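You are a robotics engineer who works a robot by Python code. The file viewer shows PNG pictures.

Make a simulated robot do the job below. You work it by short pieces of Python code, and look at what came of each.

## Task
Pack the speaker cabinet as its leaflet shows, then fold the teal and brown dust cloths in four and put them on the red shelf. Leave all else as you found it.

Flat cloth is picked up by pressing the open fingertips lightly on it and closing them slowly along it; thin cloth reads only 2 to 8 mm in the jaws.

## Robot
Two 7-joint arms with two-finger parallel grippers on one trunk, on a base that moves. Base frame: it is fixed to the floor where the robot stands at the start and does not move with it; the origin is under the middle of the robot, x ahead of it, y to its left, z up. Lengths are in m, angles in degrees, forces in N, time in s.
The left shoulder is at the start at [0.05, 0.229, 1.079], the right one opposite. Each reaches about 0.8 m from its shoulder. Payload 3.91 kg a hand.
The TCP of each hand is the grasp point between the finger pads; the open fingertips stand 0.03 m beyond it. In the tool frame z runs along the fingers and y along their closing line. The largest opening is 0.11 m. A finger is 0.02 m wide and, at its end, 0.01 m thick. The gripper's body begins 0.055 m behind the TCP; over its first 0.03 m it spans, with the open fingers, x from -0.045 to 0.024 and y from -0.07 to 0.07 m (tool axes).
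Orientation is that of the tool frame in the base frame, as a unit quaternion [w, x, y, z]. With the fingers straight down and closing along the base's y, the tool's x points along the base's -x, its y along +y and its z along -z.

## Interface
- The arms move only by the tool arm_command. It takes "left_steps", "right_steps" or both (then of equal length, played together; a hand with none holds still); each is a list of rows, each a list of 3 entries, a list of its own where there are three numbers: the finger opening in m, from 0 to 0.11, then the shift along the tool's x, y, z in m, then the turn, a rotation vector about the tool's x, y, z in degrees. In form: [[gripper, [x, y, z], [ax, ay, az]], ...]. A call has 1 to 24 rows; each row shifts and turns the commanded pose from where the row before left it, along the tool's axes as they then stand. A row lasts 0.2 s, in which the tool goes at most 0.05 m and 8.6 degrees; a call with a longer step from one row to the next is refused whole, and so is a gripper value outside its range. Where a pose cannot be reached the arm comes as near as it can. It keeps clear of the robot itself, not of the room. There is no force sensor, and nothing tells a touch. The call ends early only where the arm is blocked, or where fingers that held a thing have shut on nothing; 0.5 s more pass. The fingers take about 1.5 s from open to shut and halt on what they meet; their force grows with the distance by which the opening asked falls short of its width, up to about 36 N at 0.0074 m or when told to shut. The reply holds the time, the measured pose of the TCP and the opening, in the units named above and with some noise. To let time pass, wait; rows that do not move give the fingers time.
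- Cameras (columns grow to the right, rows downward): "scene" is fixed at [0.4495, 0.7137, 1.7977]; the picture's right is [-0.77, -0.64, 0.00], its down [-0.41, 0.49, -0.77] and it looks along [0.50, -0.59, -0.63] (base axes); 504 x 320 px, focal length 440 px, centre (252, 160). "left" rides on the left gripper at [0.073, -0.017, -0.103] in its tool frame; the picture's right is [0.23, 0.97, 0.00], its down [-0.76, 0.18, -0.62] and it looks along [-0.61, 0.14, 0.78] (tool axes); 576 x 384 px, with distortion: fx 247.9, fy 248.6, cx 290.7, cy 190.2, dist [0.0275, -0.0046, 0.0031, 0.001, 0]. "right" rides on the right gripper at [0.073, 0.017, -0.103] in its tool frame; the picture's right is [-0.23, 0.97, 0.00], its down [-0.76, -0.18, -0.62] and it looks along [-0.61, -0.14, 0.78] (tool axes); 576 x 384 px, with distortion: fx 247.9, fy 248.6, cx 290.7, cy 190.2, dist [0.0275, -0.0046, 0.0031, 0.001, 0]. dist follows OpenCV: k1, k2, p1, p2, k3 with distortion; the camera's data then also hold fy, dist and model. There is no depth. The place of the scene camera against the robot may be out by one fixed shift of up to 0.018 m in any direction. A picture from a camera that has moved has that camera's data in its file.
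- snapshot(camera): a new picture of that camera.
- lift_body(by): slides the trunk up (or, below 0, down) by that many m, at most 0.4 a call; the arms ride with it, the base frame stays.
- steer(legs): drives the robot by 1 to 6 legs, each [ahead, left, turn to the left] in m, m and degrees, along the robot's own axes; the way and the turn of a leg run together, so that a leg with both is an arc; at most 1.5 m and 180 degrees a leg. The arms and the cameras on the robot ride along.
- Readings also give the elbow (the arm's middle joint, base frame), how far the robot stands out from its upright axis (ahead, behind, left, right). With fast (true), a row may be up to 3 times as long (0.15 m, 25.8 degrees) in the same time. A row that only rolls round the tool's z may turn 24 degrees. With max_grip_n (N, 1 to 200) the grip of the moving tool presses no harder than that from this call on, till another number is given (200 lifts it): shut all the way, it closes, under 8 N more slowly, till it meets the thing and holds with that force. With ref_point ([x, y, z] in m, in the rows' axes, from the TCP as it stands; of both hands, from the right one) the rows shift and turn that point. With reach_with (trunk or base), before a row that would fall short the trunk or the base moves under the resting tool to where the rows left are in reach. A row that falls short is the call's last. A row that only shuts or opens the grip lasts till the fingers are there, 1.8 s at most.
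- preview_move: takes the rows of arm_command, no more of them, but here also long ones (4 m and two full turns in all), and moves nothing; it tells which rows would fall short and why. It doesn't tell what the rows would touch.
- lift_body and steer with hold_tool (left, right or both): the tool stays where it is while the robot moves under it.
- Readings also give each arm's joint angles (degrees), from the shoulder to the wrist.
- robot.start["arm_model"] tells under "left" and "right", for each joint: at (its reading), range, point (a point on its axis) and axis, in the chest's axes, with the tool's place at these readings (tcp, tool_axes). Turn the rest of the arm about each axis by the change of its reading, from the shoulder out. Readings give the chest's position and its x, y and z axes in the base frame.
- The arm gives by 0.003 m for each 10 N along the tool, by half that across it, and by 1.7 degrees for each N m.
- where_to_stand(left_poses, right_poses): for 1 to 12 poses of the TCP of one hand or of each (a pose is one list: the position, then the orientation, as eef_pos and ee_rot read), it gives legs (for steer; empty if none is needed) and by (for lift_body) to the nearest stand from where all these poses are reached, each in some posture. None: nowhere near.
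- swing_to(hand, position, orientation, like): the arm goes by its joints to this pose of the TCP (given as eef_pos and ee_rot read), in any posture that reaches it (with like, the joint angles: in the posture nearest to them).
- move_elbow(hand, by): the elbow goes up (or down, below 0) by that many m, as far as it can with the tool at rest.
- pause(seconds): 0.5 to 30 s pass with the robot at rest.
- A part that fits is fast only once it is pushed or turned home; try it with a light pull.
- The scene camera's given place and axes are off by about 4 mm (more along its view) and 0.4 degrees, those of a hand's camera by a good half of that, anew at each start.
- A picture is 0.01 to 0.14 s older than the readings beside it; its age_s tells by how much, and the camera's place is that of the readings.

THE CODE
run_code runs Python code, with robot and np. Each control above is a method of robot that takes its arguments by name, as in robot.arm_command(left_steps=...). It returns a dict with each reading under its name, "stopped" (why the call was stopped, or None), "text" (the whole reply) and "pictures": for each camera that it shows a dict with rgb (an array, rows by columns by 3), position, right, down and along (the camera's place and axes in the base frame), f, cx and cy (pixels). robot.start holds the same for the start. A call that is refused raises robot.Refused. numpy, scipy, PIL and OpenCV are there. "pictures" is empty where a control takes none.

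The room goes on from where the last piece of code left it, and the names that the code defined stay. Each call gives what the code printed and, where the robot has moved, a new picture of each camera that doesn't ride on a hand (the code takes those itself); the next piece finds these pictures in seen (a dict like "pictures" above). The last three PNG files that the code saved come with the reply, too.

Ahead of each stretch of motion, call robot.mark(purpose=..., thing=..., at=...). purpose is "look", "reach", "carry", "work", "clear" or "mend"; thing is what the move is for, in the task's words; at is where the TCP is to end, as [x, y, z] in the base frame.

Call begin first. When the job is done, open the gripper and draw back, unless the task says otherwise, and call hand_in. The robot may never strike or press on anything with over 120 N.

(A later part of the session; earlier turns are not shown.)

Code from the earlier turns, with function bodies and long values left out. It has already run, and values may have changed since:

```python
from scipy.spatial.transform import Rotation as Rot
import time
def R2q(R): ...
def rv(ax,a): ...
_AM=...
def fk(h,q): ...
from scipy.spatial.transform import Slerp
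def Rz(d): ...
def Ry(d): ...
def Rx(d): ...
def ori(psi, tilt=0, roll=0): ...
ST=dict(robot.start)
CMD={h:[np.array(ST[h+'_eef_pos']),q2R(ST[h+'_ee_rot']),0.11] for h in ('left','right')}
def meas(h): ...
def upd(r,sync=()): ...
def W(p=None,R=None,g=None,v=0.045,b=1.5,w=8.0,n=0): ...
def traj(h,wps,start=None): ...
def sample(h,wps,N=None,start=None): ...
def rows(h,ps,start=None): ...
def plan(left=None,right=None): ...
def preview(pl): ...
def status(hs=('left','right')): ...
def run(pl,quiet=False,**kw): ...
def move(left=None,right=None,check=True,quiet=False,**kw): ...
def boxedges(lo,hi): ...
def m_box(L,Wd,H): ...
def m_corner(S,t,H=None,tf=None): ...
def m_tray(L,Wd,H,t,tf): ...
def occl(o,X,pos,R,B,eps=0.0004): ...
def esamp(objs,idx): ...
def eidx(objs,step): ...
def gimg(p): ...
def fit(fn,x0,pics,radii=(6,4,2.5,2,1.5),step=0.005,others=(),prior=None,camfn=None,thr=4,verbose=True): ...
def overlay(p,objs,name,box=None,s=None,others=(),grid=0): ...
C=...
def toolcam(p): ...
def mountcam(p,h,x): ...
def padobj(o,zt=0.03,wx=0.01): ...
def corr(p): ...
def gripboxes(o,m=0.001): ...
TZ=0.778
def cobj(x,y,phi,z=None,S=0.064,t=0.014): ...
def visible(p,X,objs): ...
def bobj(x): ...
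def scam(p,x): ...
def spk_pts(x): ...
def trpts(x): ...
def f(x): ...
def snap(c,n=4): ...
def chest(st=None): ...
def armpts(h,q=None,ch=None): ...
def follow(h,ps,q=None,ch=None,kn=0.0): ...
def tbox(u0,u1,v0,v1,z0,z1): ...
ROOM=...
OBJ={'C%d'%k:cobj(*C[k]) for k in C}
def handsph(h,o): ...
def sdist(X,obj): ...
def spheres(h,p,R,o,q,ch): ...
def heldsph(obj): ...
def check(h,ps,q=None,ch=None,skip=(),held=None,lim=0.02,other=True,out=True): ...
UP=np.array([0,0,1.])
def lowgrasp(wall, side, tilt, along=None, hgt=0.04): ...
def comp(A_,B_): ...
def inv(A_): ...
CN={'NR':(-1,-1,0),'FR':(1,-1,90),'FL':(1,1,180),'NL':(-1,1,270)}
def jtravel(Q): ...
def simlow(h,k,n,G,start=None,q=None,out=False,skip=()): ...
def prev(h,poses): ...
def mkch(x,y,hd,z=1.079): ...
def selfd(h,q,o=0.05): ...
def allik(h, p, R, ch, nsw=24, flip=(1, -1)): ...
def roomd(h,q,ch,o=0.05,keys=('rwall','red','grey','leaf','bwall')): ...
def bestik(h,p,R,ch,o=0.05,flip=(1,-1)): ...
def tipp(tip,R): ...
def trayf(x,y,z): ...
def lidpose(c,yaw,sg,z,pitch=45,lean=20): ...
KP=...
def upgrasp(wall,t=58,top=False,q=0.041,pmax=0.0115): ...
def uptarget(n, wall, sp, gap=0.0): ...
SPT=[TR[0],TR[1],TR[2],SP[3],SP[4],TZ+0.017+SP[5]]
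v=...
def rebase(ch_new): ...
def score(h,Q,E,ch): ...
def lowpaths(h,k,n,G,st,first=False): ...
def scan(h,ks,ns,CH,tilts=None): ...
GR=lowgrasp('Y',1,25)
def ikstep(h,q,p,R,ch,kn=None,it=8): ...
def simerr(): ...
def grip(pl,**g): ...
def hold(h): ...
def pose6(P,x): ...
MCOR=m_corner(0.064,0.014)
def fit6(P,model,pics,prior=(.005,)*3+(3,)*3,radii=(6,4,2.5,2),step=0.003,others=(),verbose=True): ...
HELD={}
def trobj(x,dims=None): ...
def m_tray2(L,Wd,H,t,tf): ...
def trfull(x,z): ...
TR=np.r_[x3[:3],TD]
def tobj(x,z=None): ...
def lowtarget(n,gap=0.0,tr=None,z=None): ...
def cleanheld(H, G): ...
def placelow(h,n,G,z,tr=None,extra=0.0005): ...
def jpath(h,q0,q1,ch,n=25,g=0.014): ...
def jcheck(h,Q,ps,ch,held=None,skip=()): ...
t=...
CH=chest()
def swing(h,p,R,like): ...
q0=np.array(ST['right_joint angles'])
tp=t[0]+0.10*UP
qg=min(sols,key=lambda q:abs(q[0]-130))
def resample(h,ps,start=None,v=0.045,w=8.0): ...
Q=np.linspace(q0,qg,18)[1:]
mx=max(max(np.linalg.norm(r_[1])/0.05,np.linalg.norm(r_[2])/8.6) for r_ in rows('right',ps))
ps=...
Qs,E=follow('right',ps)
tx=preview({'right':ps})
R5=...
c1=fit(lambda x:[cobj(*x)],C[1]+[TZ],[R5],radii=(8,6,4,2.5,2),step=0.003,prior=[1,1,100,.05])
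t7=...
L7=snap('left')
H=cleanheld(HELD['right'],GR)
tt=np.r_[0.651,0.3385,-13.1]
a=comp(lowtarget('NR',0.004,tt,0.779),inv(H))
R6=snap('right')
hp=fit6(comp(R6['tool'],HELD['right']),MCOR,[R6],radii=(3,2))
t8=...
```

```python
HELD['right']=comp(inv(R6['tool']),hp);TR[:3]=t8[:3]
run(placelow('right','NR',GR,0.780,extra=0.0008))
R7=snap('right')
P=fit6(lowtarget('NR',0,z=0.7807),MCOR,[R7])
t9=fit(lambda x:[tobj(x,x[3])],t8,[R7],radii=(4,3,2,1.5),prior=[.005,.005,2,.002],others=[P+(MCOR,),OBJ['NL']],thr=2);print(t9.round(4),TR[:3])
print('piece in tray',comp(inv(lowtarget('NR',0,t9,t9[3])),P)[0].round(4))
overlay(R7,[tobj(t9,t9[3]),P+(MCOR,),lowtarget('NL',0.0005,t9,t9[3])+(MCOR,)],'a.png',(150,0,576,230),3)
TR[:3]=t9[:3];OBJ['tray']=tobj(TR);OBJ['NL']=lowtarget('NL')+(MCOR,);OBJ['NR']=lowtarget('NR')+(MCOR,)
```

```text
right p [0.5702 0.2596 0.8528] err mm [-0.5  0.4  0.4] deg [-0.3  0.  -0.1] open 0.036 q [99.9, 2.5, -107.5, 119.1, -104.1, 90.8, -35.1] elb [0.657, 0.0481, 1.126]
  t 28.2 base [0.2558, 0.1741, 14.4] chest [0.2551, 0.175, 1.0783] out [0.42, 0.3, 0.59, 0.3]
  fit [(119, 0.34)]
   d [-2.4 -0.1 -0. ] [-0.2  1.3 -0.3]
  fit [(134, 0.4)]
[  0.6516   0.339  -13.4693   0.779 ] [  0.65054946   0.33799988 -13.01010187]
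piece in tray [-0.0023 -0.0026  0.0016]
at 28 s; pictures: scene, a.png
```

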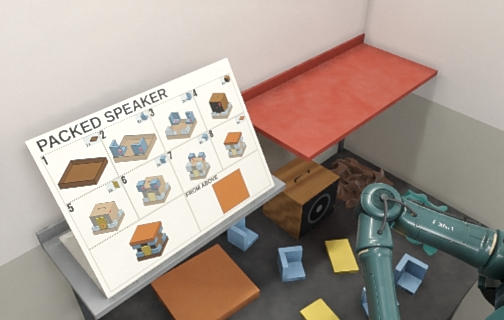

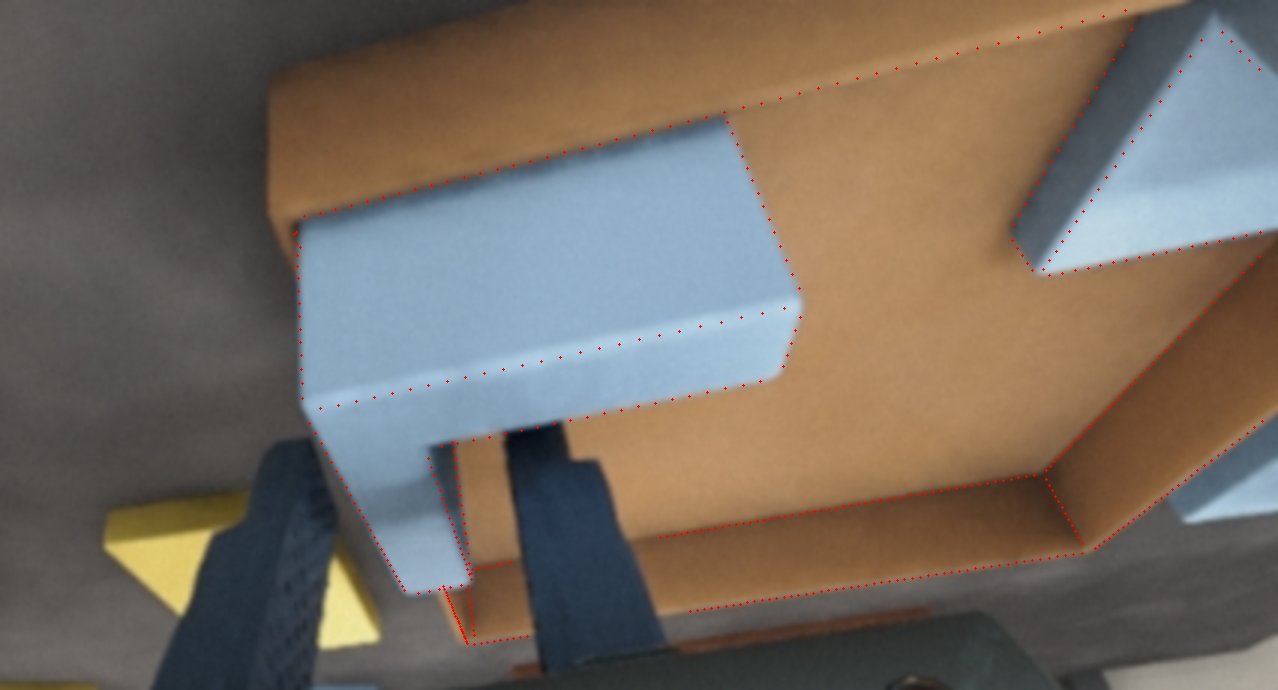

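```python
TR[:3]=[0.650,0.3375,-13.1];OBJ['tray']=tobj(TR);OBJ['NL']=lowtarget('NL')+(MCOR,);OBJ['NR']=lowtarget('NR')+(MCOR,)
CH=chest()
def evalpath(h,ps,q,held=None,skip=(),ch=None,o=None):
    ch=ch or chest();Q,E=follow(h,ps,q,ch);lo,hi=_AM[h]['rng'].T
    if E.max()>0.002: return dict(ok=False,cost=1e4+E.max(),Q=Q,e=round(float(E.max()),3))
    c=jcheck(h,Q,[(p,R,g if o is None else o) for p,R,g in ps],ch,held,skip);m=np.minimum(Q-lo,hi-Q).min();tr=jtravel(np.vstack([q,Q]))
    pen=sum(max(0,(0.025 if k in ROOM and k!='table' or k=='self' else 0.008)-v)*2e4 for k,v in c.items())
    return dict(ok=pen<200,cost=tr+10*len(ps)+pen+max(0,10-m)*15,Q=Q,m=round(m),c={k:v for k,v in c.items() if v<0.03},tr=round(tr),n=len(ps))
def transfer(h,start,q,pre,goal,post,held=None,skip=(),o=None,ch=None,extra=()):
    # pre, post: waypoint lists before / after the free part, which ends at goal (a waypoint)
    s0=start if not pre else sample(h,pre,start=start)[-1];c=(ch or chest())[0];best=None
    rvec=Rot.from_matrix(goal['R']@s0[1].T).as_rotvec();ang=np.linalg.norm(rvec)
    rots=[rvec]+([rvec*(ang-2*np.pi)/ang] if ang>np.radians(110) else [])
    mid=(s0[0]+goal['p'])/2;out=mid-c;out[2]=0;out/=np.linalg.norm(out)
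    for rw in rots:
        for off in [None,0.05*UP,0.06*out,-0.06*out,0.12*out+0.02*UP]+list(extra):
            Rm=Rot.from_rotvec(rw/2).as_matrix()@s0[1]
            if off is None and rw is rvec: wps=pre+[goal]+post
            else: wps=pre+[W(mid+(0 if off is None else off),Rm,goal['g'],b=4),goal]+post
            ps=sample(h,wps,start=start);r=evalpath(h,ps,q,held,skip,ch,o);r['wps']=wps;r['ps']=ps
            if best is None or r['cost']<best['cost']: best=r
            if off is None and r['ok'] and r['m']>=6 and r['cost']<r['tr']+10*r['n']+70: break
    return best
def show(r): return {k:(round(v) if k=='cost' else v) for k,v in r.items() if k in('ok','cost','m','c','tr','n','e')},r['Q'][-1].round(0).tolist()
def lowplan(h,k,n,G,start,q,gone=()):
    g=comp(cobj(*C[k])[:2],G);t=comp(lowtarget(n,0.003),G);z=start[1][:,2]
    pre=g[0]-0.05*g[1][:,2]+(0.01*UP if k!=6 else 0)
    r1=transfer(h,start,q,[W(start[0]-0.045*z,v=0.035)],W(pre,g[1],0.042),[W(g[0],v=0.025)],skip=gone)
    if not r1['ok']: return r1,None
    up=[W(g[0]+0.05*UP,g=0.0,v=0.035)] if k!=6 else [W(g[0]+[-0.02,0,0.012],g=0.0,v=0.03),W(g[0]+[-0.13,0,0.04])]
    r2=transfer(h,r1['ps'][-1],r1['Q'][-1],up,W(t[0]+0.075*UP,t[1]),[W(t[0],v=0.03)],held=inv(G)+(MCOR,),skip=gone+('C%d'%k,'table','tray'),o=0.014)
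    return r1,r2
t0=time.time();opts={}
for n in('FR','FL'):
  for wall in'XY':
    for side in(1,-1):
      for tilt in(25,-25):
        G=lowgrasp(wall,side,tilt)
        if bestik('right',*comp(cobj(*C[5])[:2],G),CH)[0]<5 or bestik('right',*comp(lowtarget(n),G),CH)[0]<3: continue
        r1,r2=lowplan('right',5,n,G,CMD['right'],ST['right_joint angles'])
        print(n,wall,side,tilt,show(r1),r2 and show(r2));opts[(n,wall,side,tilt)]=(r1,r2)
print(time.time()-t0)
```

```text
FR X 1 25 ({'ok': False, 'cost': 2158, 'm': 14, 'c': {'grey': -0.023, 'leaf': -0.013, 'C5': 0.009, 'NR': 0.011}, 'tr': 248, 'n': 19}, [99.0, 18.0, -128.0, 50.0, -64.0, 94.0, -10.0]) None
FR X 1 -25 ({'ok': True, 'cost': 434, 'm': 20, 'c': {'C5': 0.012, 'spk': 0.01, 'NR': 0.011}, 'tr': 234, 'n': 20}, [86.0, 58.0, -96.0, 97.0, -96.0, 56.0, 6.0]) ({'ok': True, 'cost': 411, 'm': 18, 'c': {'spk': 0.013}, 'tr': 291, 'n': 12}, [91.0, 17.0, -102.0, 112.0, -114.0, 92.0, 124.0])
FR X -1 25 ({'ok': False, 'cost': 10000, 'e': 0.012}, [105.0, 55.0, -122.0, 99.0, -90.0, 45.0, -169.0]) None
FR X -1 -25 ({'ok': False, 'cost': 10000, 'e': 0.051}, [91.0, 30.0, -103.0, 62.0, -85.0, 102.0, -171.0]) None
FR Y 1 25 ({'ok': False, 'cost': 2170, 'm': 18, 'c': {'grey': -0.022, 'leaf': -0.005, 'C5': 0.009, 'spk': 0.01, 'NR': 0.011}, 'tr': 330, 'n': 30}, [96.0, 31.0, -118.0, 56.0, -46.0, 80.0, 71.0]) None
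FR Y 1 -25 ({'ok': True, 'cost': 585, 'm': 19, 'c': {'C5': 0.012, 'NR': 0.011}, 'tr': 285, 'n': 30}, [93.0, 31.0, -106.0, 88.0, -110.0, 86.0, 116.0]) ({'ok': True, 'cost': 539, 'm': 3, 'c': {}, 'tr': 314, 'n': 12}, [112.0, -14.0, -144.0, 64.0, -40.0, 80.0, 169.0])
FR Y -1 25 ({'ok': True, 'cost': 256, 'm': 21, 'c': {'C5': 0.012, 'NR': 0.012}, 'tr': 146, 'n': 11}, [98.0, 30.0, -113.0, 88.0, -105.0, 82.0, -63.0]) ({'ok': True, 'cost': 347, 'm': 14, 'c': {}, 'tr': 227, 'n': 12}, [101.0, -4.0, -120.0, 64.0, -66.0, 93.0, -2.0])
FR Y -1 -25 ({'ok': False, 'cost': 1252, 'm': 21, 'c': {'grey': -0.008, 'leaf': 0.017, 'C5': 0.009, 'spk': 0.021, 'NR': 0.011}, 'tr': 302, 'n': 13}, [85.0, 34.0, -93.0, 56.0, -66.0, 88.0, -103.0]) None
FL X 1 -25 ({'ok': True, 'cost': 434, 'm': 20, 'c': {'C5': 0.012, 'spk': 0.01, 'NR': 0.011}, 'tr': 234, 'n': 20}, [86.0, 58.0, -96.0, 97.0, -96.0, 56.0, 6.0]) ({'ok': True, 'cost': 249, 'm': 35, 'c': {'spk': 0.012}, 'tr': 129, 'n': 12}, [86.0, 12.0, -95.0, 81.0, -96.0, 59.0, 7.0])
FL X -1 25 ({'ok': False, 'cost': 10000, 'e': 0.012}, [105.0, 55.0, -122.0, 99.0, -90.0, 45.0, -169.0]) None
FL Y 1 -25 ({'ok': True, 'cost': 585, 'm': 19, 'c': {'C5': 0.012, 'NR': 0.011}, 'tr': 285, 'n': 30}, [93.0, 31.0, -106.0, 88.0, -110.0, 86.0, 116.0]) ({'ok': True, 'cost': 307, 'm': 7, 'c': {}, 'tr': 143, 'n': 12}, [89.0, -16.0, -101.0, 61.0, -110.0, 87.0, 107.0])
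FL Y -1 25 ({'ok': True, 'cost': 256, 'm': 21, 'c': {'C5': 0.012, 'NR': 0.012}, 'tr': 146, 'n': 11}, [98.0, 30.0, -113.0, 88.0, -105.0, 82.0, -63.0]) ({'ok': True, 'cost': 319, 'm': 7, 'c': {}, 'tr': 147, 'n': 12}, [91.0, -16.0, -104.0, 61.0, -106.0, 85.0, -73.0])
2.6219897270202637
at 28 s; pictures: none, as the robot has not moved
```

```python
for key,n6 in((('FL','Y',-1,25),'FR'),(('FR','Y',-1,25),'FL'),(('FL','X',1,-25),'FR')):
    r2=opts[key][1];OBJ['tmp']=lowtarget(key[0])+(MCOR,)
    for side,tilt in((-1,30),(-1,36),(1,-36)):
        G=lowgrasp('Y',side,tilt,hgt=0.043);st=list(r2['ps'][-1]);st[2]=0.036
        a,b=lowplan('right',6,n6,G,st,r2['Q'][-1],gone=('C5',));print(key,side,tilt,show(a),b and show(b))
    OBJ.pop('tmp')
```

```text
('FL', 'Y', -1, 25) -1 30 ({'ok': False, 'cost': 1211, 'm': 7, 'c': {'grey': -0.005, 'leaf': 0.016, 'C6': 0.012, 'tmp': 0.009}, 'tr': 257, 'n': 13}, [89.0, 27.0, -103.0, 56.0, -106.0, 57.0, -129.0]) None
('FL', 'Y', -1, 25) -1 36 ({'ok': False, 'cost': 632, 'm': 7, 'c': {'grey': 0.015, 'C6': 0.011, 'tmp': 0.009}, 'tr': 258, 'n': 13}, [90.0, 29.0, -107.0, 63.0, -114.0, 53.0, -120.0]) None
('FL', 'Y', -1, 25) 1 -36 ({'ok': False, 'cost': 958, 'm': 7, 'c': {'grey': 0.008, 'C6': 0.011, 'tmp': 0.008}, 'tr': 320, 'n': 25}, [76.0, 30.0, -79.0, 63.0, -130.0, 64.0, 52.0]) None
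('FR', 'Y', -1, 25) -1 30 ({'ok': False, 'cost': 1322, 'm': 17, 'c': {'grey': -0.006, 'leaf': 0.016, 'C6': 0.012, 'tmp': 0.01}, 'tr': 352, 'n': 17}, [97.0, 24.0, -122.0, 56.0, -92.0, 49.0, -128.0]) None
('FR', 'Y', -1, 25) -1 36 ({'ok': False, 'cost': 765, 'm': 17, 'c': {'grey': 0.013, 'C6': 0.011, 'tmp': 0.01}, 'tr': 355, 'n': 17}, [99.0, 25.0, -126.0, 63.0, -102.0, 44.0, -116.0]) None
('FR', 'Y', -1, 25) 1 -36 ({'ok': False, 'cost': 880, 'm': 17, 'c': {'grey': 0.005, 'C6': 0.011, 'tmp': 0.01}, 'tr': 320, 'n': 16}, [99.0, 25.0, -126.0, 63.0, -101.0, 44.0, 64.0]) None
('FL', 'X', 1, -25) -1 30 ({'ok': False, 'cost': 1508, 'm': 38, 'c': {'grey': -0.012, 'leaf': 0.01, 'C6': 0.012, 'tmp': 0.011}, 'tr': 288, 'n': 18}, [91.0, 26.0, -107.0, 56.0, -104.0, 56.0, -129.0]) None
('FL', 'X', 1, -25) -1 36 ({'ok': False, 'cost': 853, 'm': 35, 'c': {'grey': 0.006, 'C6': 0.011, 'tmp': 0.011}, 'tr': 293, 'n': 18}, [93.0, 28.0, -112.0, 63.0, -111.0, 51.0, -119.0]) None
('FL', 'X', 1, -25) 1 -36 ({'ok': False, 'cost': 547, 'm': 38, 'c': {'grey': 0.015, 'C6': 0.011, 'tmp': 0.011}, 'tr': 217, 'n': 13}, [86.0, 30.0, -99.0, 63.0, -119.0, 56.0, 58.0]) None
at 28 s; pictures: none, as the robot has not moved
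```

```python
for key,n6 in((('FL','Y',-1,25),'FR'),(('FR','Y',-1,25),'FL'),(('FL','X',1,-25),'FR')):
    r2=opts[key][1];OBJ['tmp']=lowtarget(key[0])+(MCOR,)
    for side,tilt in((-1,43),(1,-43),(1,-48)):
        G=lowgrasp('Y',side,tilt,hgt=0.045,along=0.036);st=list(r2['ps'][-1]);st[2]=0.036
        a,b=lowplan('right',6,n6,G,st,r2['Q'][-1],gone=('C5',));print(key,side,tilt,show(a),b and show(b))
    OBJ.pop('tmp')
for n6 in('FR','FL'):
    for side,tilt in((-1,43),(1,-43)):
        G=lowgrasp('Y',side,tilt,hgt=0.045,along=0.036)
        a,b=lowplan('right',6,n6,G,CMD['right'],ST['right_joint angles']);print('first',n6,side,tilt,show(a),b and show(b))
```

```text
('FL', 'Y', -1, 25) -1 43 ({'ok': True, 'cost': 409, 'm': 7, 'c': {'C6': 0.014, 'tmp': 0.009}, 'tr': 232, 'n': 13}, [91.0, 32.0, -111.0, 71.0, -125.0, 50.0, -107.0]) ({'ok': True, 'cost': 813, 'm': 1, 'c': {'tmp': 0.011}, 'tr': 488, 'n': 19}, [93.0, -21.0, -131.0, 36.0, -63.0, 111.0, -14.0])
('FL', 'Y', -1, 25) 1 -43 ({'ok': True, 'cost': 670, 'm': 7, 'c': {'C6': 0.014, 'tmp': 0.009}, 'tr': 372, 'n': 25}, [72.0, 33.0, -77.0, 71.0, -141.0, 62.0, 59.0]) ({'ok': True, 'cost': 863, 'm': 1, 'c': {'tmp': 0.018}, 'tr': 540, 'n': 19}, [94.0, -21.0, -133.0, 36.0, -60.0, 111.0, 165.0])
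('FL', 'Y', -1, 25) 1 -48 ({'ok': True, 'cost': 691, 'm': 7, 'c': {'C6': 0.014, 'tmp': 0.008}, 'tr': 393, 'n': 25}, [72.0, 35.0, -80.0, 74.0, -147.0, 60.0, 66.0]) ({'ok': False, 'cost': 10000, 'e': 0.01}, [91.0, -22.0, -132.0, 33.0, -64.0, 114.0, 165.0])
('FR', 'Y', -1, 25) -1 43 ({'ok': True, 'cost': 509, 'm': 17, 'c': {'C6': 0.014, 'tmp': 0.011}, 'tr': 339, 'n': 17}, [100.0, 28.0, -127.0, 71.0, -118.0, 43.0, -101.0]) ({'ok': True, 'cost': 584, 'm': 2, 'c': {'lid': 0.027, 'NL': 0.012}, 'tr': 318, 'n': 14}, [91.0, -21.0, -110.0, 65.0, -120.0, 91.0, -62.0])
('FR', 'Y', -1, 25) 1 -43 ({'ok': True, 'cost': 522, 'm': 17, 'c': {'C6': 0.014, 'tmp': 0.009}, 'tr': 362, 'n': 16}, [100.0, 28.0, -127.0, 71.0, -118.0, 43.0, 79.0]) ({'ok': True, 'cost': 584, 'm': 2, 'c': {'lid': 0.027, 'NL': 0.016}, 'tr': 318, 'n': 14}, [91.0, -21.0, -110.0, 65.0, -120.0, 91.0, 118.0])
('FR', 'Y', -1, 25) 1 -48 ({'ok': True, 'cost': 523, 'm': 17, 'c': {'C6': 0.014, 'tmp': 0.009}, 'tr': 363, 'n': 16}, [99.0, 29.0, -127.0, 74.0, -130.0, 43.0, 89.0]) ({'ok': True, 'cost': 602, 'm': 1, 'c': {'lid': 0.028, 'NL': 0.008, 'tmp': 0.024}, 'tr': 318, 'n': 15}, [87.0, -22.0, -108.0, 65.0, -129.0, 96.0, 118.0])
('FL', 'X', 1, -25) -1 43 ({'ok': True, 'cost': 476, 'm': 29, 'c': {'grey': 0.026, 'C6': 0.014, 'tmp': 0.01}, 'tr': 286, 'n': 19}, [95.0, 30.0, -118.0, 71.0, -122.0, 47.0, -104.0]) ({'ok': True, 'cost': 807, 'm': 1, 'c': {'tmp': 0.011}, 'tr': 484, 'n': 19}, [93.0, -21.0, -131.0, 36.0, -63.0, 111.0, -14.0])
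('FL', 'X', 1, -25) 1 -43 ({'ok': True, 'cost': 344, 'm': 32, 'c': {'C6': 0.014, 'tmp': 0.012}, 'tr': 214, 'n': 13}, [84.0, 33.0, -99.0, 71.0, -131.0, 55.0, 68.0]) ({'ok': True, 'cost': 823, 'm': 1, 'c': {'tmp': 0.018}, 'tr': 500, 'n': 19}, [94.0, -21.0, -133.0, 36.0, -60.0, 111.0, 165.0])
('FL', 'X', 1, -25) 1 -48 ({'ok': True, 'cost': 372, 'm': 23, 'c': {'C6': 0.014, 'tmp': 0.01}, 'tr': 232, 'n': 14}, [82.0, 35.0, -98.0, 74.0, -140.0, 54.0, 75.0]) ({'ok': False, 'cost': 10000, 'e': 0.01}, [91.0, -22.0, -132.0, 33.0, -64.0, 114.0, 165.0])
first FR -1 43 ({'ok': True, 'cost': 408, 'm': 22, 'c': {'C5': 0.011, 'C6': 0.014, 'NR': 0.012}, 'tr': 278, 'n': 13}, [96.0, 30.0, -119.0, 71.0, -122.0, 46.0, -104.0]) ({'ok': False, 'cost': 1089, 'm': 1, 'c': {'C5': -0.006}, 'tr': 485, 'n': 19}, [93.0, -21.0, -131.0, 36.0, -63.0, 111.0, -14.0])
first FR 1 -43 ({'ok': True, 'cost': 592, 'm': 21, 'c': {'C6': 0.014, 'NR': 0.011}, 'tr': 342, 'n': 25}, [79.0, 34.0, -88.0, 71.0, -136.0, 58.0, 64.0]) ({'ok': False, 'cost': 1138, 'm': 1, 'c': {'C5': -0.007}, 'tr': 516, 'n': 19}, [94.0, -21.0, -133.0, 36.0, -60.0, 111.0, 165.0])
first FL -1 43 ({'ok': True, 'cost': 408, 'm': 22, 'c': {'C5': 0.011, 'C6': 0.014, 'NR': 0.012}, 'tr': 278, 'n': 13}, [96.0, 30.0, -119.0, 71.0, -122.0, 46.0, -104.0]) ({'ok': False, 'cost': 823, 'm': 2, 'c': {'C5': -0.004, 'NL': 0.012}, 'tr': 307, 'n': 16}, [88.0, -21.0, -107.0, 65.0, -123.0, 93.0, -63.0])
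first FL 1 -43 ({'ok': True, 'cost': 592, 'm': 21, 'c': {'C6': 0.014, 'NR': 0.011}, 'tr': 342, 'n': 25}, [79.0, 34.0, -88.0, 71.0, -136.0, 58.0, 64.0]) ({'ok': False, 'cost': 831, 'm': 3, 'c': {'C5': -0.007, 'lid': 0.027, 'NL': 0.016}, 'tr': 292, 'n': 14}, [84.0, -20.0, -101.0, 65.0, -131.0, 97.0, 114.0])
at 28 s; pictures: none, as the robot has not moved
```

```python
bx,by,_=ST['chest position']
for hd in(14.4,22,28):
    ch=mkch(bx,by,hd);print('heading',hd)
    KP['FLr']=('right',comp(lowtarget('FL'),lowgrasp('Y',-1,43,hgt=.045,along=.036)));KP['C6r']=('right',comp(cobj(*C[6])[:2],lowgrasp('Y',-1,43,hgt=.045,along=.036)))
    print({k:round(bestik(h,*P_,ch)[0]) for k,(h,P_) in KP.items()})
    for h in('left','right'):
        for wall in'XY':
            G=upgrasp(wall,58,False)
            print('  ',h,wall,'pick',{k:round(v) for k in (1,2,3,8) if (v:=bestik(h,*comp(cobj(*C[k])[:2],G),ch,0.08)[0])>0},'place',{n:round(v) for n in CN if (v:=bestik(h,*comp(uptarget(n,wall,SPT),G),ch,0.08)[0])>0})
```

```text
heading 14.4
{'spk_pick': 13, 'spk_over': 17, 'spk_pl': 15, 'C4': 18, 'NR': 23, 'C6r': 40, 'C6l': -99, 'FLr': 4, 'lidL': -99, 'lidR': 57, 'lidL2': 24, 'lidR2': 4, 'padFl': 3, 'padFr': 3, 'padNl': -99, 'padNr': 5}
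   left X pick {} place {'NR': 22, 'FR': 44, 'FL': 27, 'NL': 24}
   left Y pick {8: 37} place {'NR': 29, 'FR': 25, 'FL': 23, 'NL': 15}
   right X pick {2: 19, 3: 11} place {'NR': 35, 'FR': 8, 'FL': 11, 'NL': 33}
   right Y pick {1: 31, 2: 12, 3: 13} place {'NR': 8, 'FR': 27, 'FL': 40, 'NL': 14}
heading 22
{'spk_pick': 13, 'spk_over': 22, 'spk_pl': 20, 'C4': 18, 'NR': 20, 'C6r': 40, 'C6l': -99, 'FLr': 13, 'lidL': -99, 'lidR': 50, 'lidL2': 31, 'lidR2': -99, 'padFl': -99, 'padFr': 3, 'padNl': -99, 'padNr': 10}
   left X pick {} place {'NR': 15, 'FR': 36, 'FL': 34, 'NL': 28}
   left Y pick {8: 44} place {'NR': 37, 'FR': 32, 'FL': 18, 'NL': 13}
   right X pick {2: 26, 3: 18} place {'NR': 38, 'FR': 12, 'FL': 18, 'NL': 32}
   right Y pick {1: 32, 2: 15, 3: 13} place {'NR': 16, 'FR': 27, 'FL': 43, 'NL': 26}
heading 28
{'spk_pick': 13, 'spk_over': 26, 'spk_pl': 25, 'C4': 20, 'NR': 15, 'C6r': 40, 'C6l': -99, 'FLr': 17, 'lidL': -99, 'lidR': 44, 'lidL2': 36, 'lidR2': -99, 'padFl': -99, 'padFr': 3, 'padNl': 5, 'padNr': 13}
   left X pick {} place {'NR': 9, 'FR': 27, 'FL': 40, 'NL': 24}
   left Y pick {8: 50} place {'NR': 43, 'FR': 31, 'FL': 14, 'NL': 10}
   right X pick {2: 32, 3: 23} place {'NR': 31, 'FR': 14, 'FL': 24, 'NL': 26}
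   right Y pick {1: 23, 2: 22, 3: 9} place {'NR': 19, 'FR': 24, 'FL': 38, 'NL': 33}
at 28 s; pictures: none, as the robot has not moved
```

```python
G5=lowgrasp('Y',-1,25);r1,r2=opts[('FR','Y',-1,25)]
pl={'right':r1['ps']};pl=plan(right=r1['wps'][:-1]);print(preview({'right':r1['ps']+r2['ps']}))
robot.mark(purpose='reach',thing='lower back right foam corner',at=r1['ps'][-1][0].round(3).tolist())
run(pl)
def lookcorner(h,k,name='a.png',others=()):
    p=snap(h);c=fit(lambda x:[cobj(*x)],list(C[k][:3])+[TZ],[p],radii=(10,8,6,4,2.5,2),step=0.003,prior=[1,1,100,.05],others=others);print(c.round(4),np.round(C[k],4))
    overlay(p,[cobj(*c)],name,(0,0,576,280),2);return p,c
R8,c5=lookcorner('right',5)
```

```text
every row is in reach
  right p [0.8239 0.1217 0.9012] err mm [ 0.8 -0.6  0.7] deg [-0.2  0.1 -0. ] open 0.042 q [103.0, 29.7, -109.1, 91.4, -101.4, 88.8, -62.6] elb [0.659, -0.099, 1.134]
  t 30.5 base [0.2558, 0.1741, 14.4] chest [0.255, 0.1751, 1.0783] out [0.58, 0.3, 0.59, 0.43]
  fit [(220, 0.29)]
[8.808000e-01 7.690000e-02 1.381904e+02 7.782000e-01] [8.785000e-01 8.240000e-02 1.383355e+02]
at 30 s; pictures: scene, a.png
```

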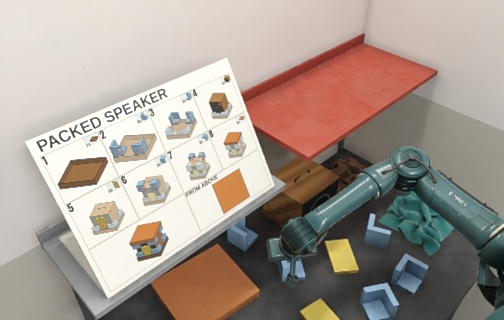

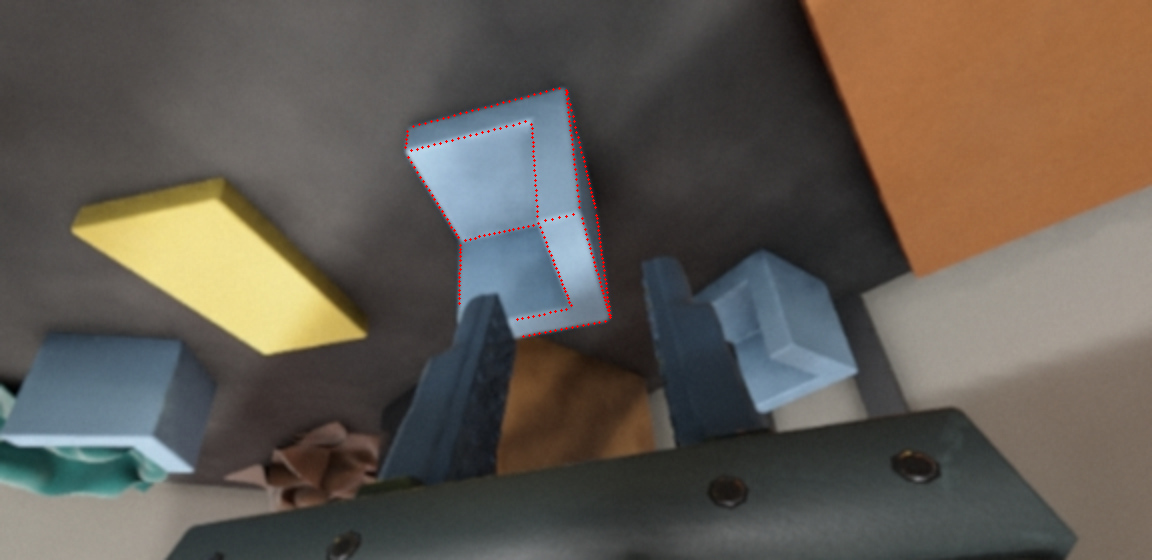

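```python
def pickat(h,g,N=20,v=0.025):
    pl=plan(**{h:[W(g[0],g[1],v=v)]});ok=run(grip(pl,**{h:0.0}),max_grip_n=N);return ok
def heldfit(h,P0_,name=None,others=()):
    p=snap(h);P=fit6(P0_ if P0_ is not None else comp(p['tool'],HELD[h]),MCOR,[p],radii=(6,4,2.5,2) if P0_ is not None else (3,2),others=others);HELD[h]=comp(inv(p['tool']),P)
    if name: overlay(p,[P+(MCOR,)],name)
    return p,P
g=comp(cobj(*c5)[:2],G5);pickat('right',g);OBJ.pop('C5')
p,P=heldfit('right',cobj(*c5)[:2])
assert 0.011<ST['right_opening']<0.017
H=cleanheld(HELD['right'],G5);a=comp(lowtarget('FR',0.004,z=0.780),inv(H))
r=transfer('right',CMD['right'],ST['right_joint angles'],[W(g[0]+0.055*UP,v=0.035)],W(a[0]+0.06*UP,a[1]),[W(a[0]+0.038*UP,v=0.025)],held=H+(MCOR,),skip=('table',),o=0.014);print(show(r))
robot.mark(purpose='carry',thing='lower back right foam corner',at=a[0].round(3).tolist())
if r['ok'] and 'every' in preview({'right':r['ps']}):
    run({'right':r['ps']})
    R9,hp=heldfit('right',None)
    def fittray(p,names,hp,z0=0.780,name='a.png'):
        f=lambda x:[tobj(x,x[3])]+[lowtarget(n,0.0005,x,x[3])+(MCOR,) for n in names]
        t_=fit(f,np.r_[TR[:3],z0],[p],radii=(6,4,3,2,1.5),step=0.003,prior=[.01,.01,2,.003],others=[hp+(MCOR,)] if hp else (),thr=2);print(t_.round(4),TR[:3])
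        overlay(p,f(t_)+([hp+(MCOR,)] if hp else []),name,(0,0,576,260),2);return t_
    t10=fittray(R9,['NL','NR'],hp)
```

```text
right p [0.8413 0.1029 0.8458] err mm [-0.   0.1  0.4] deg [0.  0.1 0.2] open 0.0143 q [98.1, 30.6, -113.0, 88.1, -105.3, 81.8, -63.7] elb [0.662, -0.104, 1.1099]
  t 32.9 base [0.2558, 0.1741, 14.4] chest [0.2552, 0.1749, 1.0792] out [0.6, 0.3, 0.59, 0.44]
  fit [(154, 0.23)]
   d [ 1.  -1.2 -1. ] [-0.4 -0.6  0.3]
({'ok': True, 'cost': 321, 'm': 14, 'c': {'tray': 0.011}, 'tr': 211, 'n': 11}, [104.0, -3.0, -116.0, 65.0, -66.0, 98.0, -2.0])
  right p [0.7172 0.2701 0.8902] err mm [-0.4 -0.1  0.4] deg [ 0.2  0.2 -0. ] open 0.014 q [100.5, -1.4, -110.7, 65.0, -71.0, 101.0, -0.4] elb [0.65, 0.0681, 1.128]
  t 35.6 base [0.2558, 0.1741, 14.4] chest [0.2551, 0.175, 1.0789] out [0.56, 0.3, 0.59, 0.3]
  fit [(142, 0.35)]
   d [-0.1 -0.6  0.7] [-1.7  0.4  0.2]
  fit [(302, 0.47)]
[  0.6446   0.3393 -12.5044   0.7812] [  0.65     0.3375 -13.1   ]
at 36 s; pictures: scene, a.png
```

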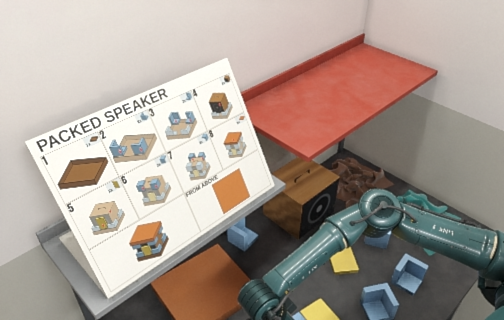

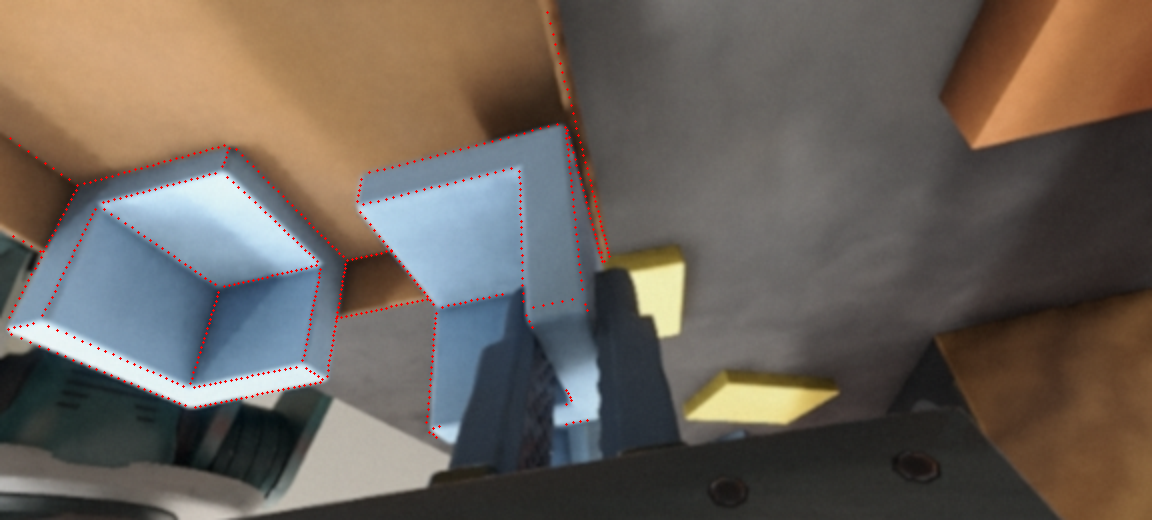

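```python
overlay(R9,[tobj(t10,t10[3]),lowtarget('NR',0.0005,t10,t10[3])+(MCOR,),hp+(MCOR,)],'a.png',(100,0,330,230),5)
H=cleanheld(HELD['right'],G5);print(H[0].round(4),inv(G5)[0].round(4),HELD['right'][0].round(4))
print(comp(inv(lowtarget('FR',0,t10,t10[3])),comp(R9['tool'],H))[0].round(4))
```

```text
[-0.0138  0.0069  0.0825] [-0.014   0.007   0.0807] [-0.0157  0.0072  0.0819]
[ 0.0028 -0.0001  0.0367]
at 36 s; pictures: a.png
```

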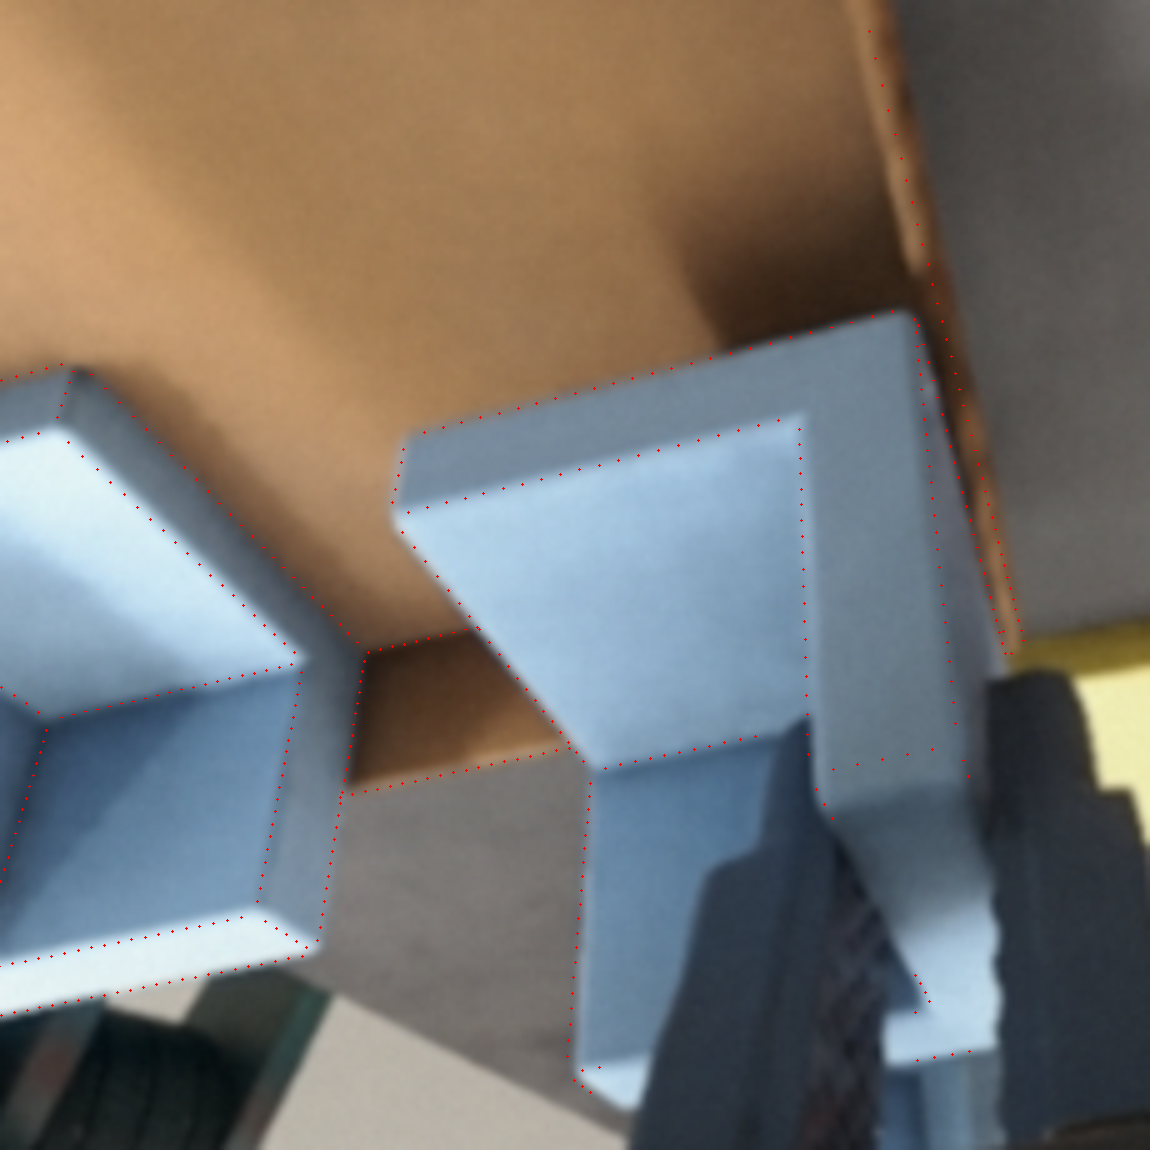

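```python
Hn=inv(G5);HELD['right']=(0.5*(Hn[0]+H[0]),Hn[1])
run(placelow('right','FR',G5,0.780,tr=t10,extra=0.0008))
R10=snap('right');P=fit6(lowtarget('FR',0,t10,0.781),MCOR,[R10])
TR[:3]=t10[:3];t11=fittray(R10,['NR'],P)
print('piece in tray',comp(inv(lowtarget('FR',0,t11,t11[3])),P)[0].round(4))
TR[:3]=[0.648,0.338,-12.8];OBJ['tray']=tobj(TR)
for n in('NL','NR','FR'): OBJ[n]=lowtarget(n)+(MCOR,)
G6=lowgrasp('Y',-1,44,hgt=0.045,along=0.036);G6t=lowgrasp('Y',1,-44,hgt=0.045,along=0.036)
for G in(G6,G6t):
    a,b=lowplan('right',6,'FL',G,CMD['right'],ST['right_joint angles']);print(show(a),b and show(b))
```

```text
right p [0.7172 0.2661 0.8521] err mm [ 0.9 -0.2  0.7] deg [ 0.1  0.3 -0.1] open 0.036 q [96.9, -1.4, -112.6, 65.3, -73.4, 97.6, -0.3] elb [0.6529, 0.0681, 1.1089]
  t 37.0 base [0.2558, 0.1741, 14.4] chest [0.2552, 0.1749, 1.0789] out [0.56, 0.3, 0.59, 0.3]
  fit [(182, 0.32)]
   d [ 0.1 -1.8 -1.6] [-2.2  1.4 -0.3]
  fit [(229, 0.47)]
[  0.6438   0.3374 -12.4766   0.7794] [  0.64455775   0.33933124 -12.50435861]
piece in tray [ 0.0002 -0.0008  0.    ]
({'ok': True, 'cost': 513, 'm': 15, 'c': {'C6': 0.014, 'FR': 0.013}, 'tr': 343, 'n': 17}, [99.0, 28.0, -127.0, 72.0, -121.0, 43.0, -99.0]) ({'ok': True, 'cost': 596, 'm': 1, 'c': {'lid': 0.028, 'NL': 0.01, 'FR': 0.024}, 'tr': 318, 'n': 15}, [89.0, -22.0, -109.0, 65.0, -122.0, 93.0, -62.0])
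({'ok': True, 'cost': 534, 'm': 15, 'c': {'grey': 0.023, 'C6': 0.014, 'FR': 0.013}, 'tr': 334, 'n': 16}, [99.0, 28.0, -127.0, 72.0, -121.0, 43.0, 81.0]) ({'ok': True, 'cost': 597, 'm': 1, 'c': {'lid': 0.028, 'NL': 0.014, 'FR': 0.024}, 'tr': 318, 'n': 15}, [89.0, -22.0, -109.0, 65.0, -122.0, 93.0, 118.0])
at 37 s; pictures: scene, a.png
```

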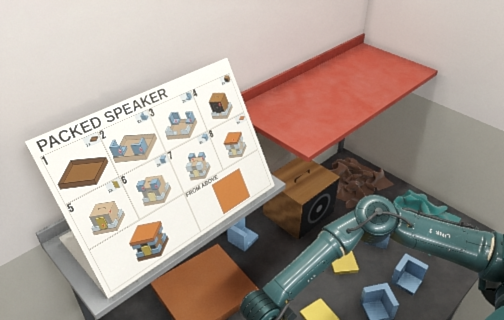

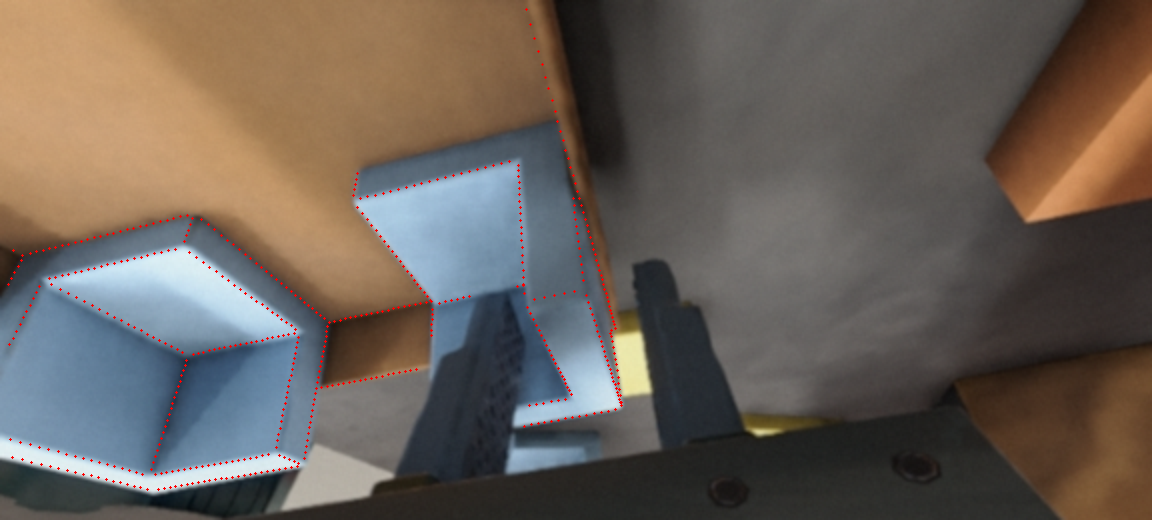

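```python
g=comp(cobj(*C[6])[:2],G6t);st=CMD['right']
pre=g[0]-0.055*g[1][:,2]
r1=transfer('right',st,ST['right_joint angles'],[W(st[0]-0.045*st[1][:,2],v=0.035)],W(pre+[-0.07,0,0.01],g[1],0.042),[W(pre)]);print(show(r1))
check('right',r1['ps']+sample('right',[W(g[0],v=0.025)],start=r1['ps'][-1]));print(preview({'right':r1['ps']+[(g[0],g[1],0.042)]}))
```

```text
({'ok': True, 'cost': 533, 'm': 15, 'c': {'C6': 0.028, 'FR': 0.012}, 'tr': 373, 'n': 16}, [106.0, 33.0, -127.0, 85.0, -122.0, 49.0, 86.0])
  right n 19 ikerr 0.0001 margin [56. 19. 20. 41. 37. 15. 79.] qend [  99.   28. -127.   72. -121.   43.   81.] {('FR', 'finger'): (0.0125, 0), ('grey', 'wrist'): (0.0358, 15), ('C6', 'finger'): (0.014, 18)}
every row is in reach
at 37 s; pictures: scene
```

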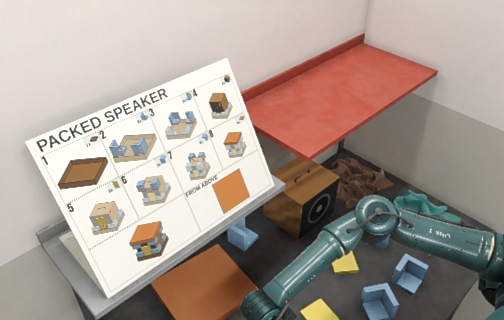

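```python
robot.mark(purpose='reach',thing='lower back left foam corner',at=g[0].round(3).tolist())
run({'right':r1['ps']})
R11,c6=lookcorner('right',6)
```

```text
right p [0.9445 0.1044 0.8848] err mm [-0.2 -0.7  0.7] deg [ 0.1  0.2 -0.1] open 0.042 q [102.1, 35.5, -119.4, 85.1, -124.7, 53.1, 82.3] elb [0.6529, -0.1301, 1.125]
  t 40.7 base [0.2558, 0.1741, 14.4] chest [0.255, 0.175, 1.0796] out [0.68, 0.3, 0.59, 0.47]
  fit [(206, 0.37)]
[1.041100e+00 1.087000e-01 1.813093e+02 7.759000e-01] [1.039600e+00 1.142000e-01 1.812668e+02]
at 41 s; pictures: scene, a.png
```

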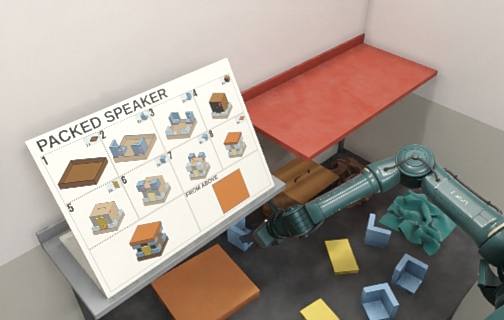

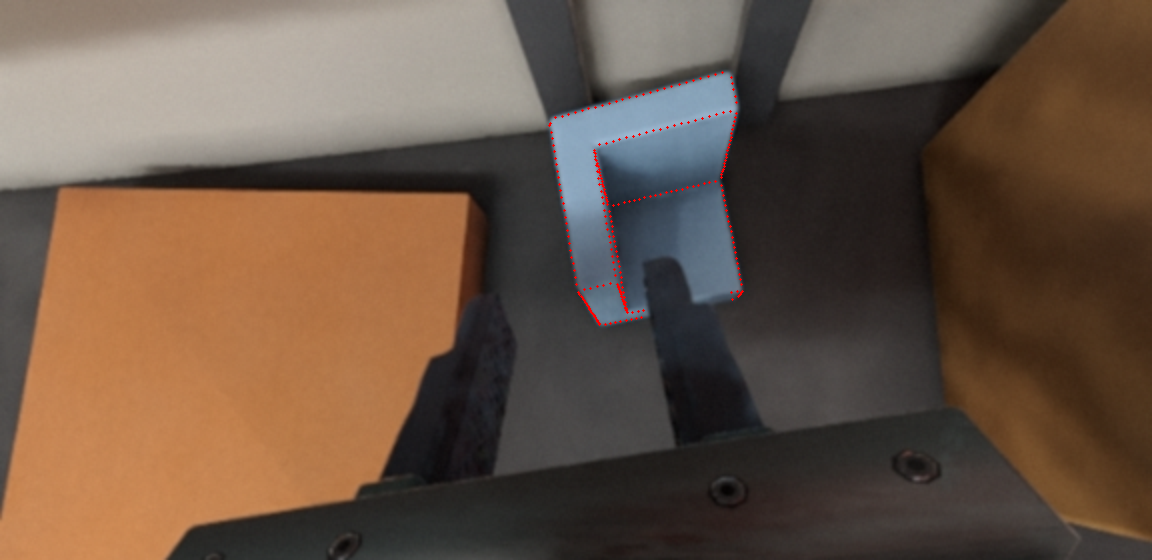

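```python
g=comp(cobj(*c6)[:2],G6t);pickat('right',g);OBJ.pop('C6')
p,P=heldfit('right',cobj(*c6)[:2]);assert 0.011<ST['right_opening']<0.017
H=cleanheld(HELD['right'],G6t);print(H[0].round(4),inv(G6t)[0].round(4));HELD['right']=H
a=comp(lowtarget('FL',0.004,z=0.780),inv(H))
robot.mark(purpose='carry',thing='lower back left foam corner',at=a[0].round(3).tolist())
pl=plan(right=[W(g[0]+[-0.02,0,0.015],v=0.025),W([0.86,0.11,0.89]),W([0.78,0.15,0.935])]);check('right',pl['right'],held=H+(MCOR,),skip=('table',))
run(pl)
r=robot.steer(legs=[[0,0,9]]);print(r['stopped']);upd(r,('left','right'));status();CMD['right'][2]=0
r=transfer('right',CMD['right'],ST['right_joint angles'],[],W(a[0]+0.08*UP,a[1]),[W(a[0]+0.038*UP,v=0.025)],held=H+(MCOR,),skip=('table',),o=0.014);print(show(r))
check('right',r['ps']+sample('right',[W(a[0])],start=r['ps'][-1]),held=H+(MCOR,));print(preview({'right':r['ps']+[(a[0],a[1],0)]}))
```

```text
right p [0.9843 0.1005 0.8427] err mm [-0.1  0.1  0.2] deg [ 0.1  0.2 -0.3] open 0.014 q [95.0, 30.9, -118.9, 71.3, -124.0, 45.9, 77.7] elb [0.6629, -0.1062, 1.094]
  t 43.3 base [0.2558, 0.1741, 14.4] chest [0.2552, 0.1751, 1.0796] out [0.72, 0.3, 0.59, 0.44]
  fit [(155, 0.23)]
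   d [ 0.7  1.9 -1.5] [0.6 1.3 0.3]
[-0.0053 -0.008   0.0894] [-0.0054 -0.007   0.0874]
  right n 6 ikerr 0.0000 margin [59. 57. 27. 24. 33. 37. 68.] qend [ 111.   37. -115.  120. -127.   78.  104.] {}
  right p [0.7803 0.1496 0.9355] err mm [ 0.3 -0.4  0.5] deg [ 0.1  0.2 -0. ] open 0.014 q [111.2, 36.8, -115.2, 119.9, -126.1, 77.3, 104.0] elb [0.6401, -0.139, 1.165]
  t 45.0 base [0.2558, 0.1741, 14.4] chest [0.2554, 0.175, 1.0797] out [0.53, 0.3, 0.59, 0.47]
None
  left p [0.4413 0.5858 1.0202] err mm [0. 0. 0.] deg [0. 0. 0.] open 0.036 q [131.4, 73.2, -108.8, 124.2, -68.6, 100.7, -45.5] elb [0.1718, 0.7061, 1.1459]
  right p [0.7775 0.2322 0.935 ] err mm [0. 0. 0.] deg [0. 0. 0.] open 0.014 q [111.1, 36.6, -115.3, 119.9, -126.3, 77.6, 104.1] elb [0.685, -0.0741, 1.165]
  t 46.1 base [0.2549, 0.1742, 23.4] chest [0.2554, 0.1749, 1.0797] out [0.53, 0.3, 0.59, 0.46]
({'ok': True, 'cost': 243, 'm': 13, 'c': {'tray': 0.011, 'FR': 0.02}, 'tr': 173, 'n': 7}, [99.0, -10.0, -110.0, 78.0, -113.0, 96.0, 125.0])
  right n 8 ikerr 0.0000 margin [61. 12. 34. 29. 41. 17. 45.] qend [  94.  -11. -113.   76. -116.   94.  127.] {('tray', 'held'): (0.002, 7), ('table', 'held'): (0.005, 7), ('tray', 'finger'): (0.0145, 7), ('NL', 'body'): (0.0174, 7)}
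every row is in reach
at 46 s; pictures: scene
```

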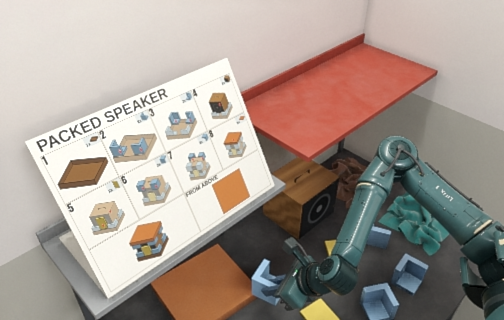

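```python
run({'right':r['ps']})
R12,hp=heldfit('right',None)
t12=fittray(R12,['NL','NR','FR'],hp)
H2=cleanheld(HELD['right'],G6t);print(H2[0].round(4))
print(comp(inv(lowtarget('FL',0,t12,t12[3])),comp(R12['tool'],H2))[0].round(4))
```

```text
right p [0.6962 0.4189 0.8885] err mm [-0.7 -0.3 -0.5] deg [ 0.1 -0.1  0.2] open 0.014 q [98.2, -9.8, -109.5, 78.6, -114.2, 96.3, 125.2] elb [0.639, 0.1698, 1.1159]
  t 48.0 base [0.2549, 0.1743, 23.4] chest [0.2552, 0.175, 1.0796] out [0.53, 0.3, 0.59, 0.3]
  fit [(163, 0.3)]
   d [-0.6  0.8  0.5] [0.9 0.4 0.6]
  fit [(254, 0.35)]
[  0.6474   0.3424 -12.6569   0.7788] [  0.648   0.338 -12.8  ]
[-0.0051 -0.008   0.089 ]
[0.0022 0.0081 0.0394]
at 48 s; pictures: scene, a.png
```

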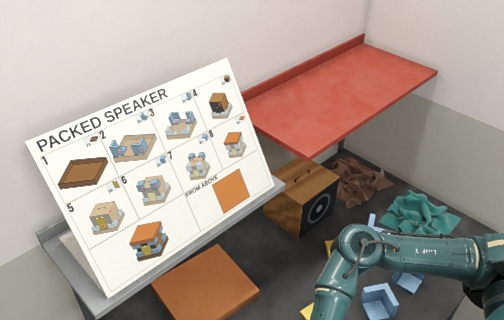

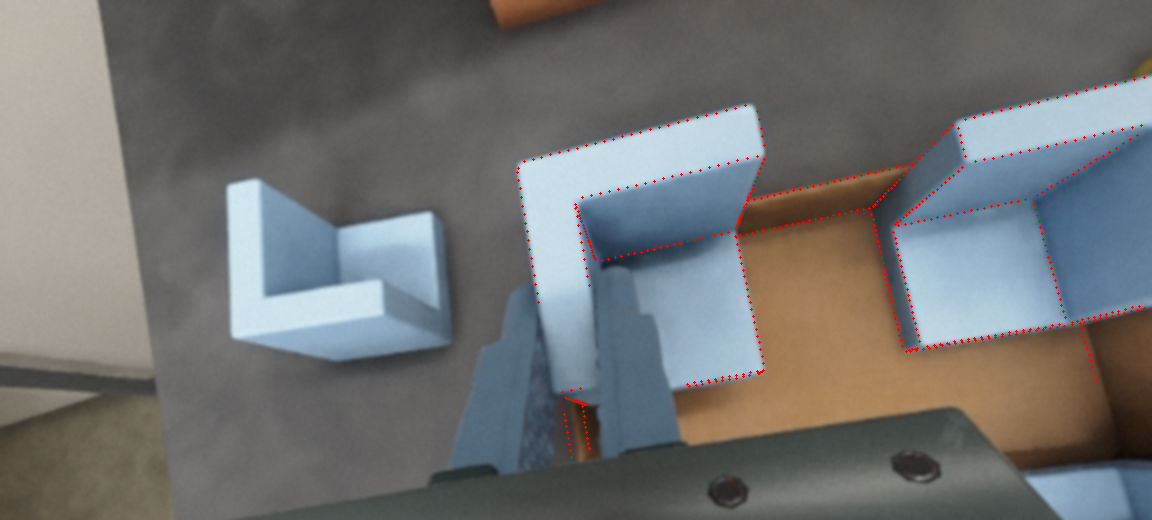

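```python
overlay(R12,[tobj(t12,t12[3]),lowtarget('FR',0.0005,t12,t12[3])+(MCOR,),hp+(MCOR,)],'a.png',(250,170,350,250),9)
overlay(R12,[tobj(t12,t12[3]),lowtarget('FR',0.0005,t12,t12[3])+(MCOR,),hp+(MCOR,)],'b.png',(360,30,576,260),4)
```

```text
at 48 s; pictures: a.png, b.png
```

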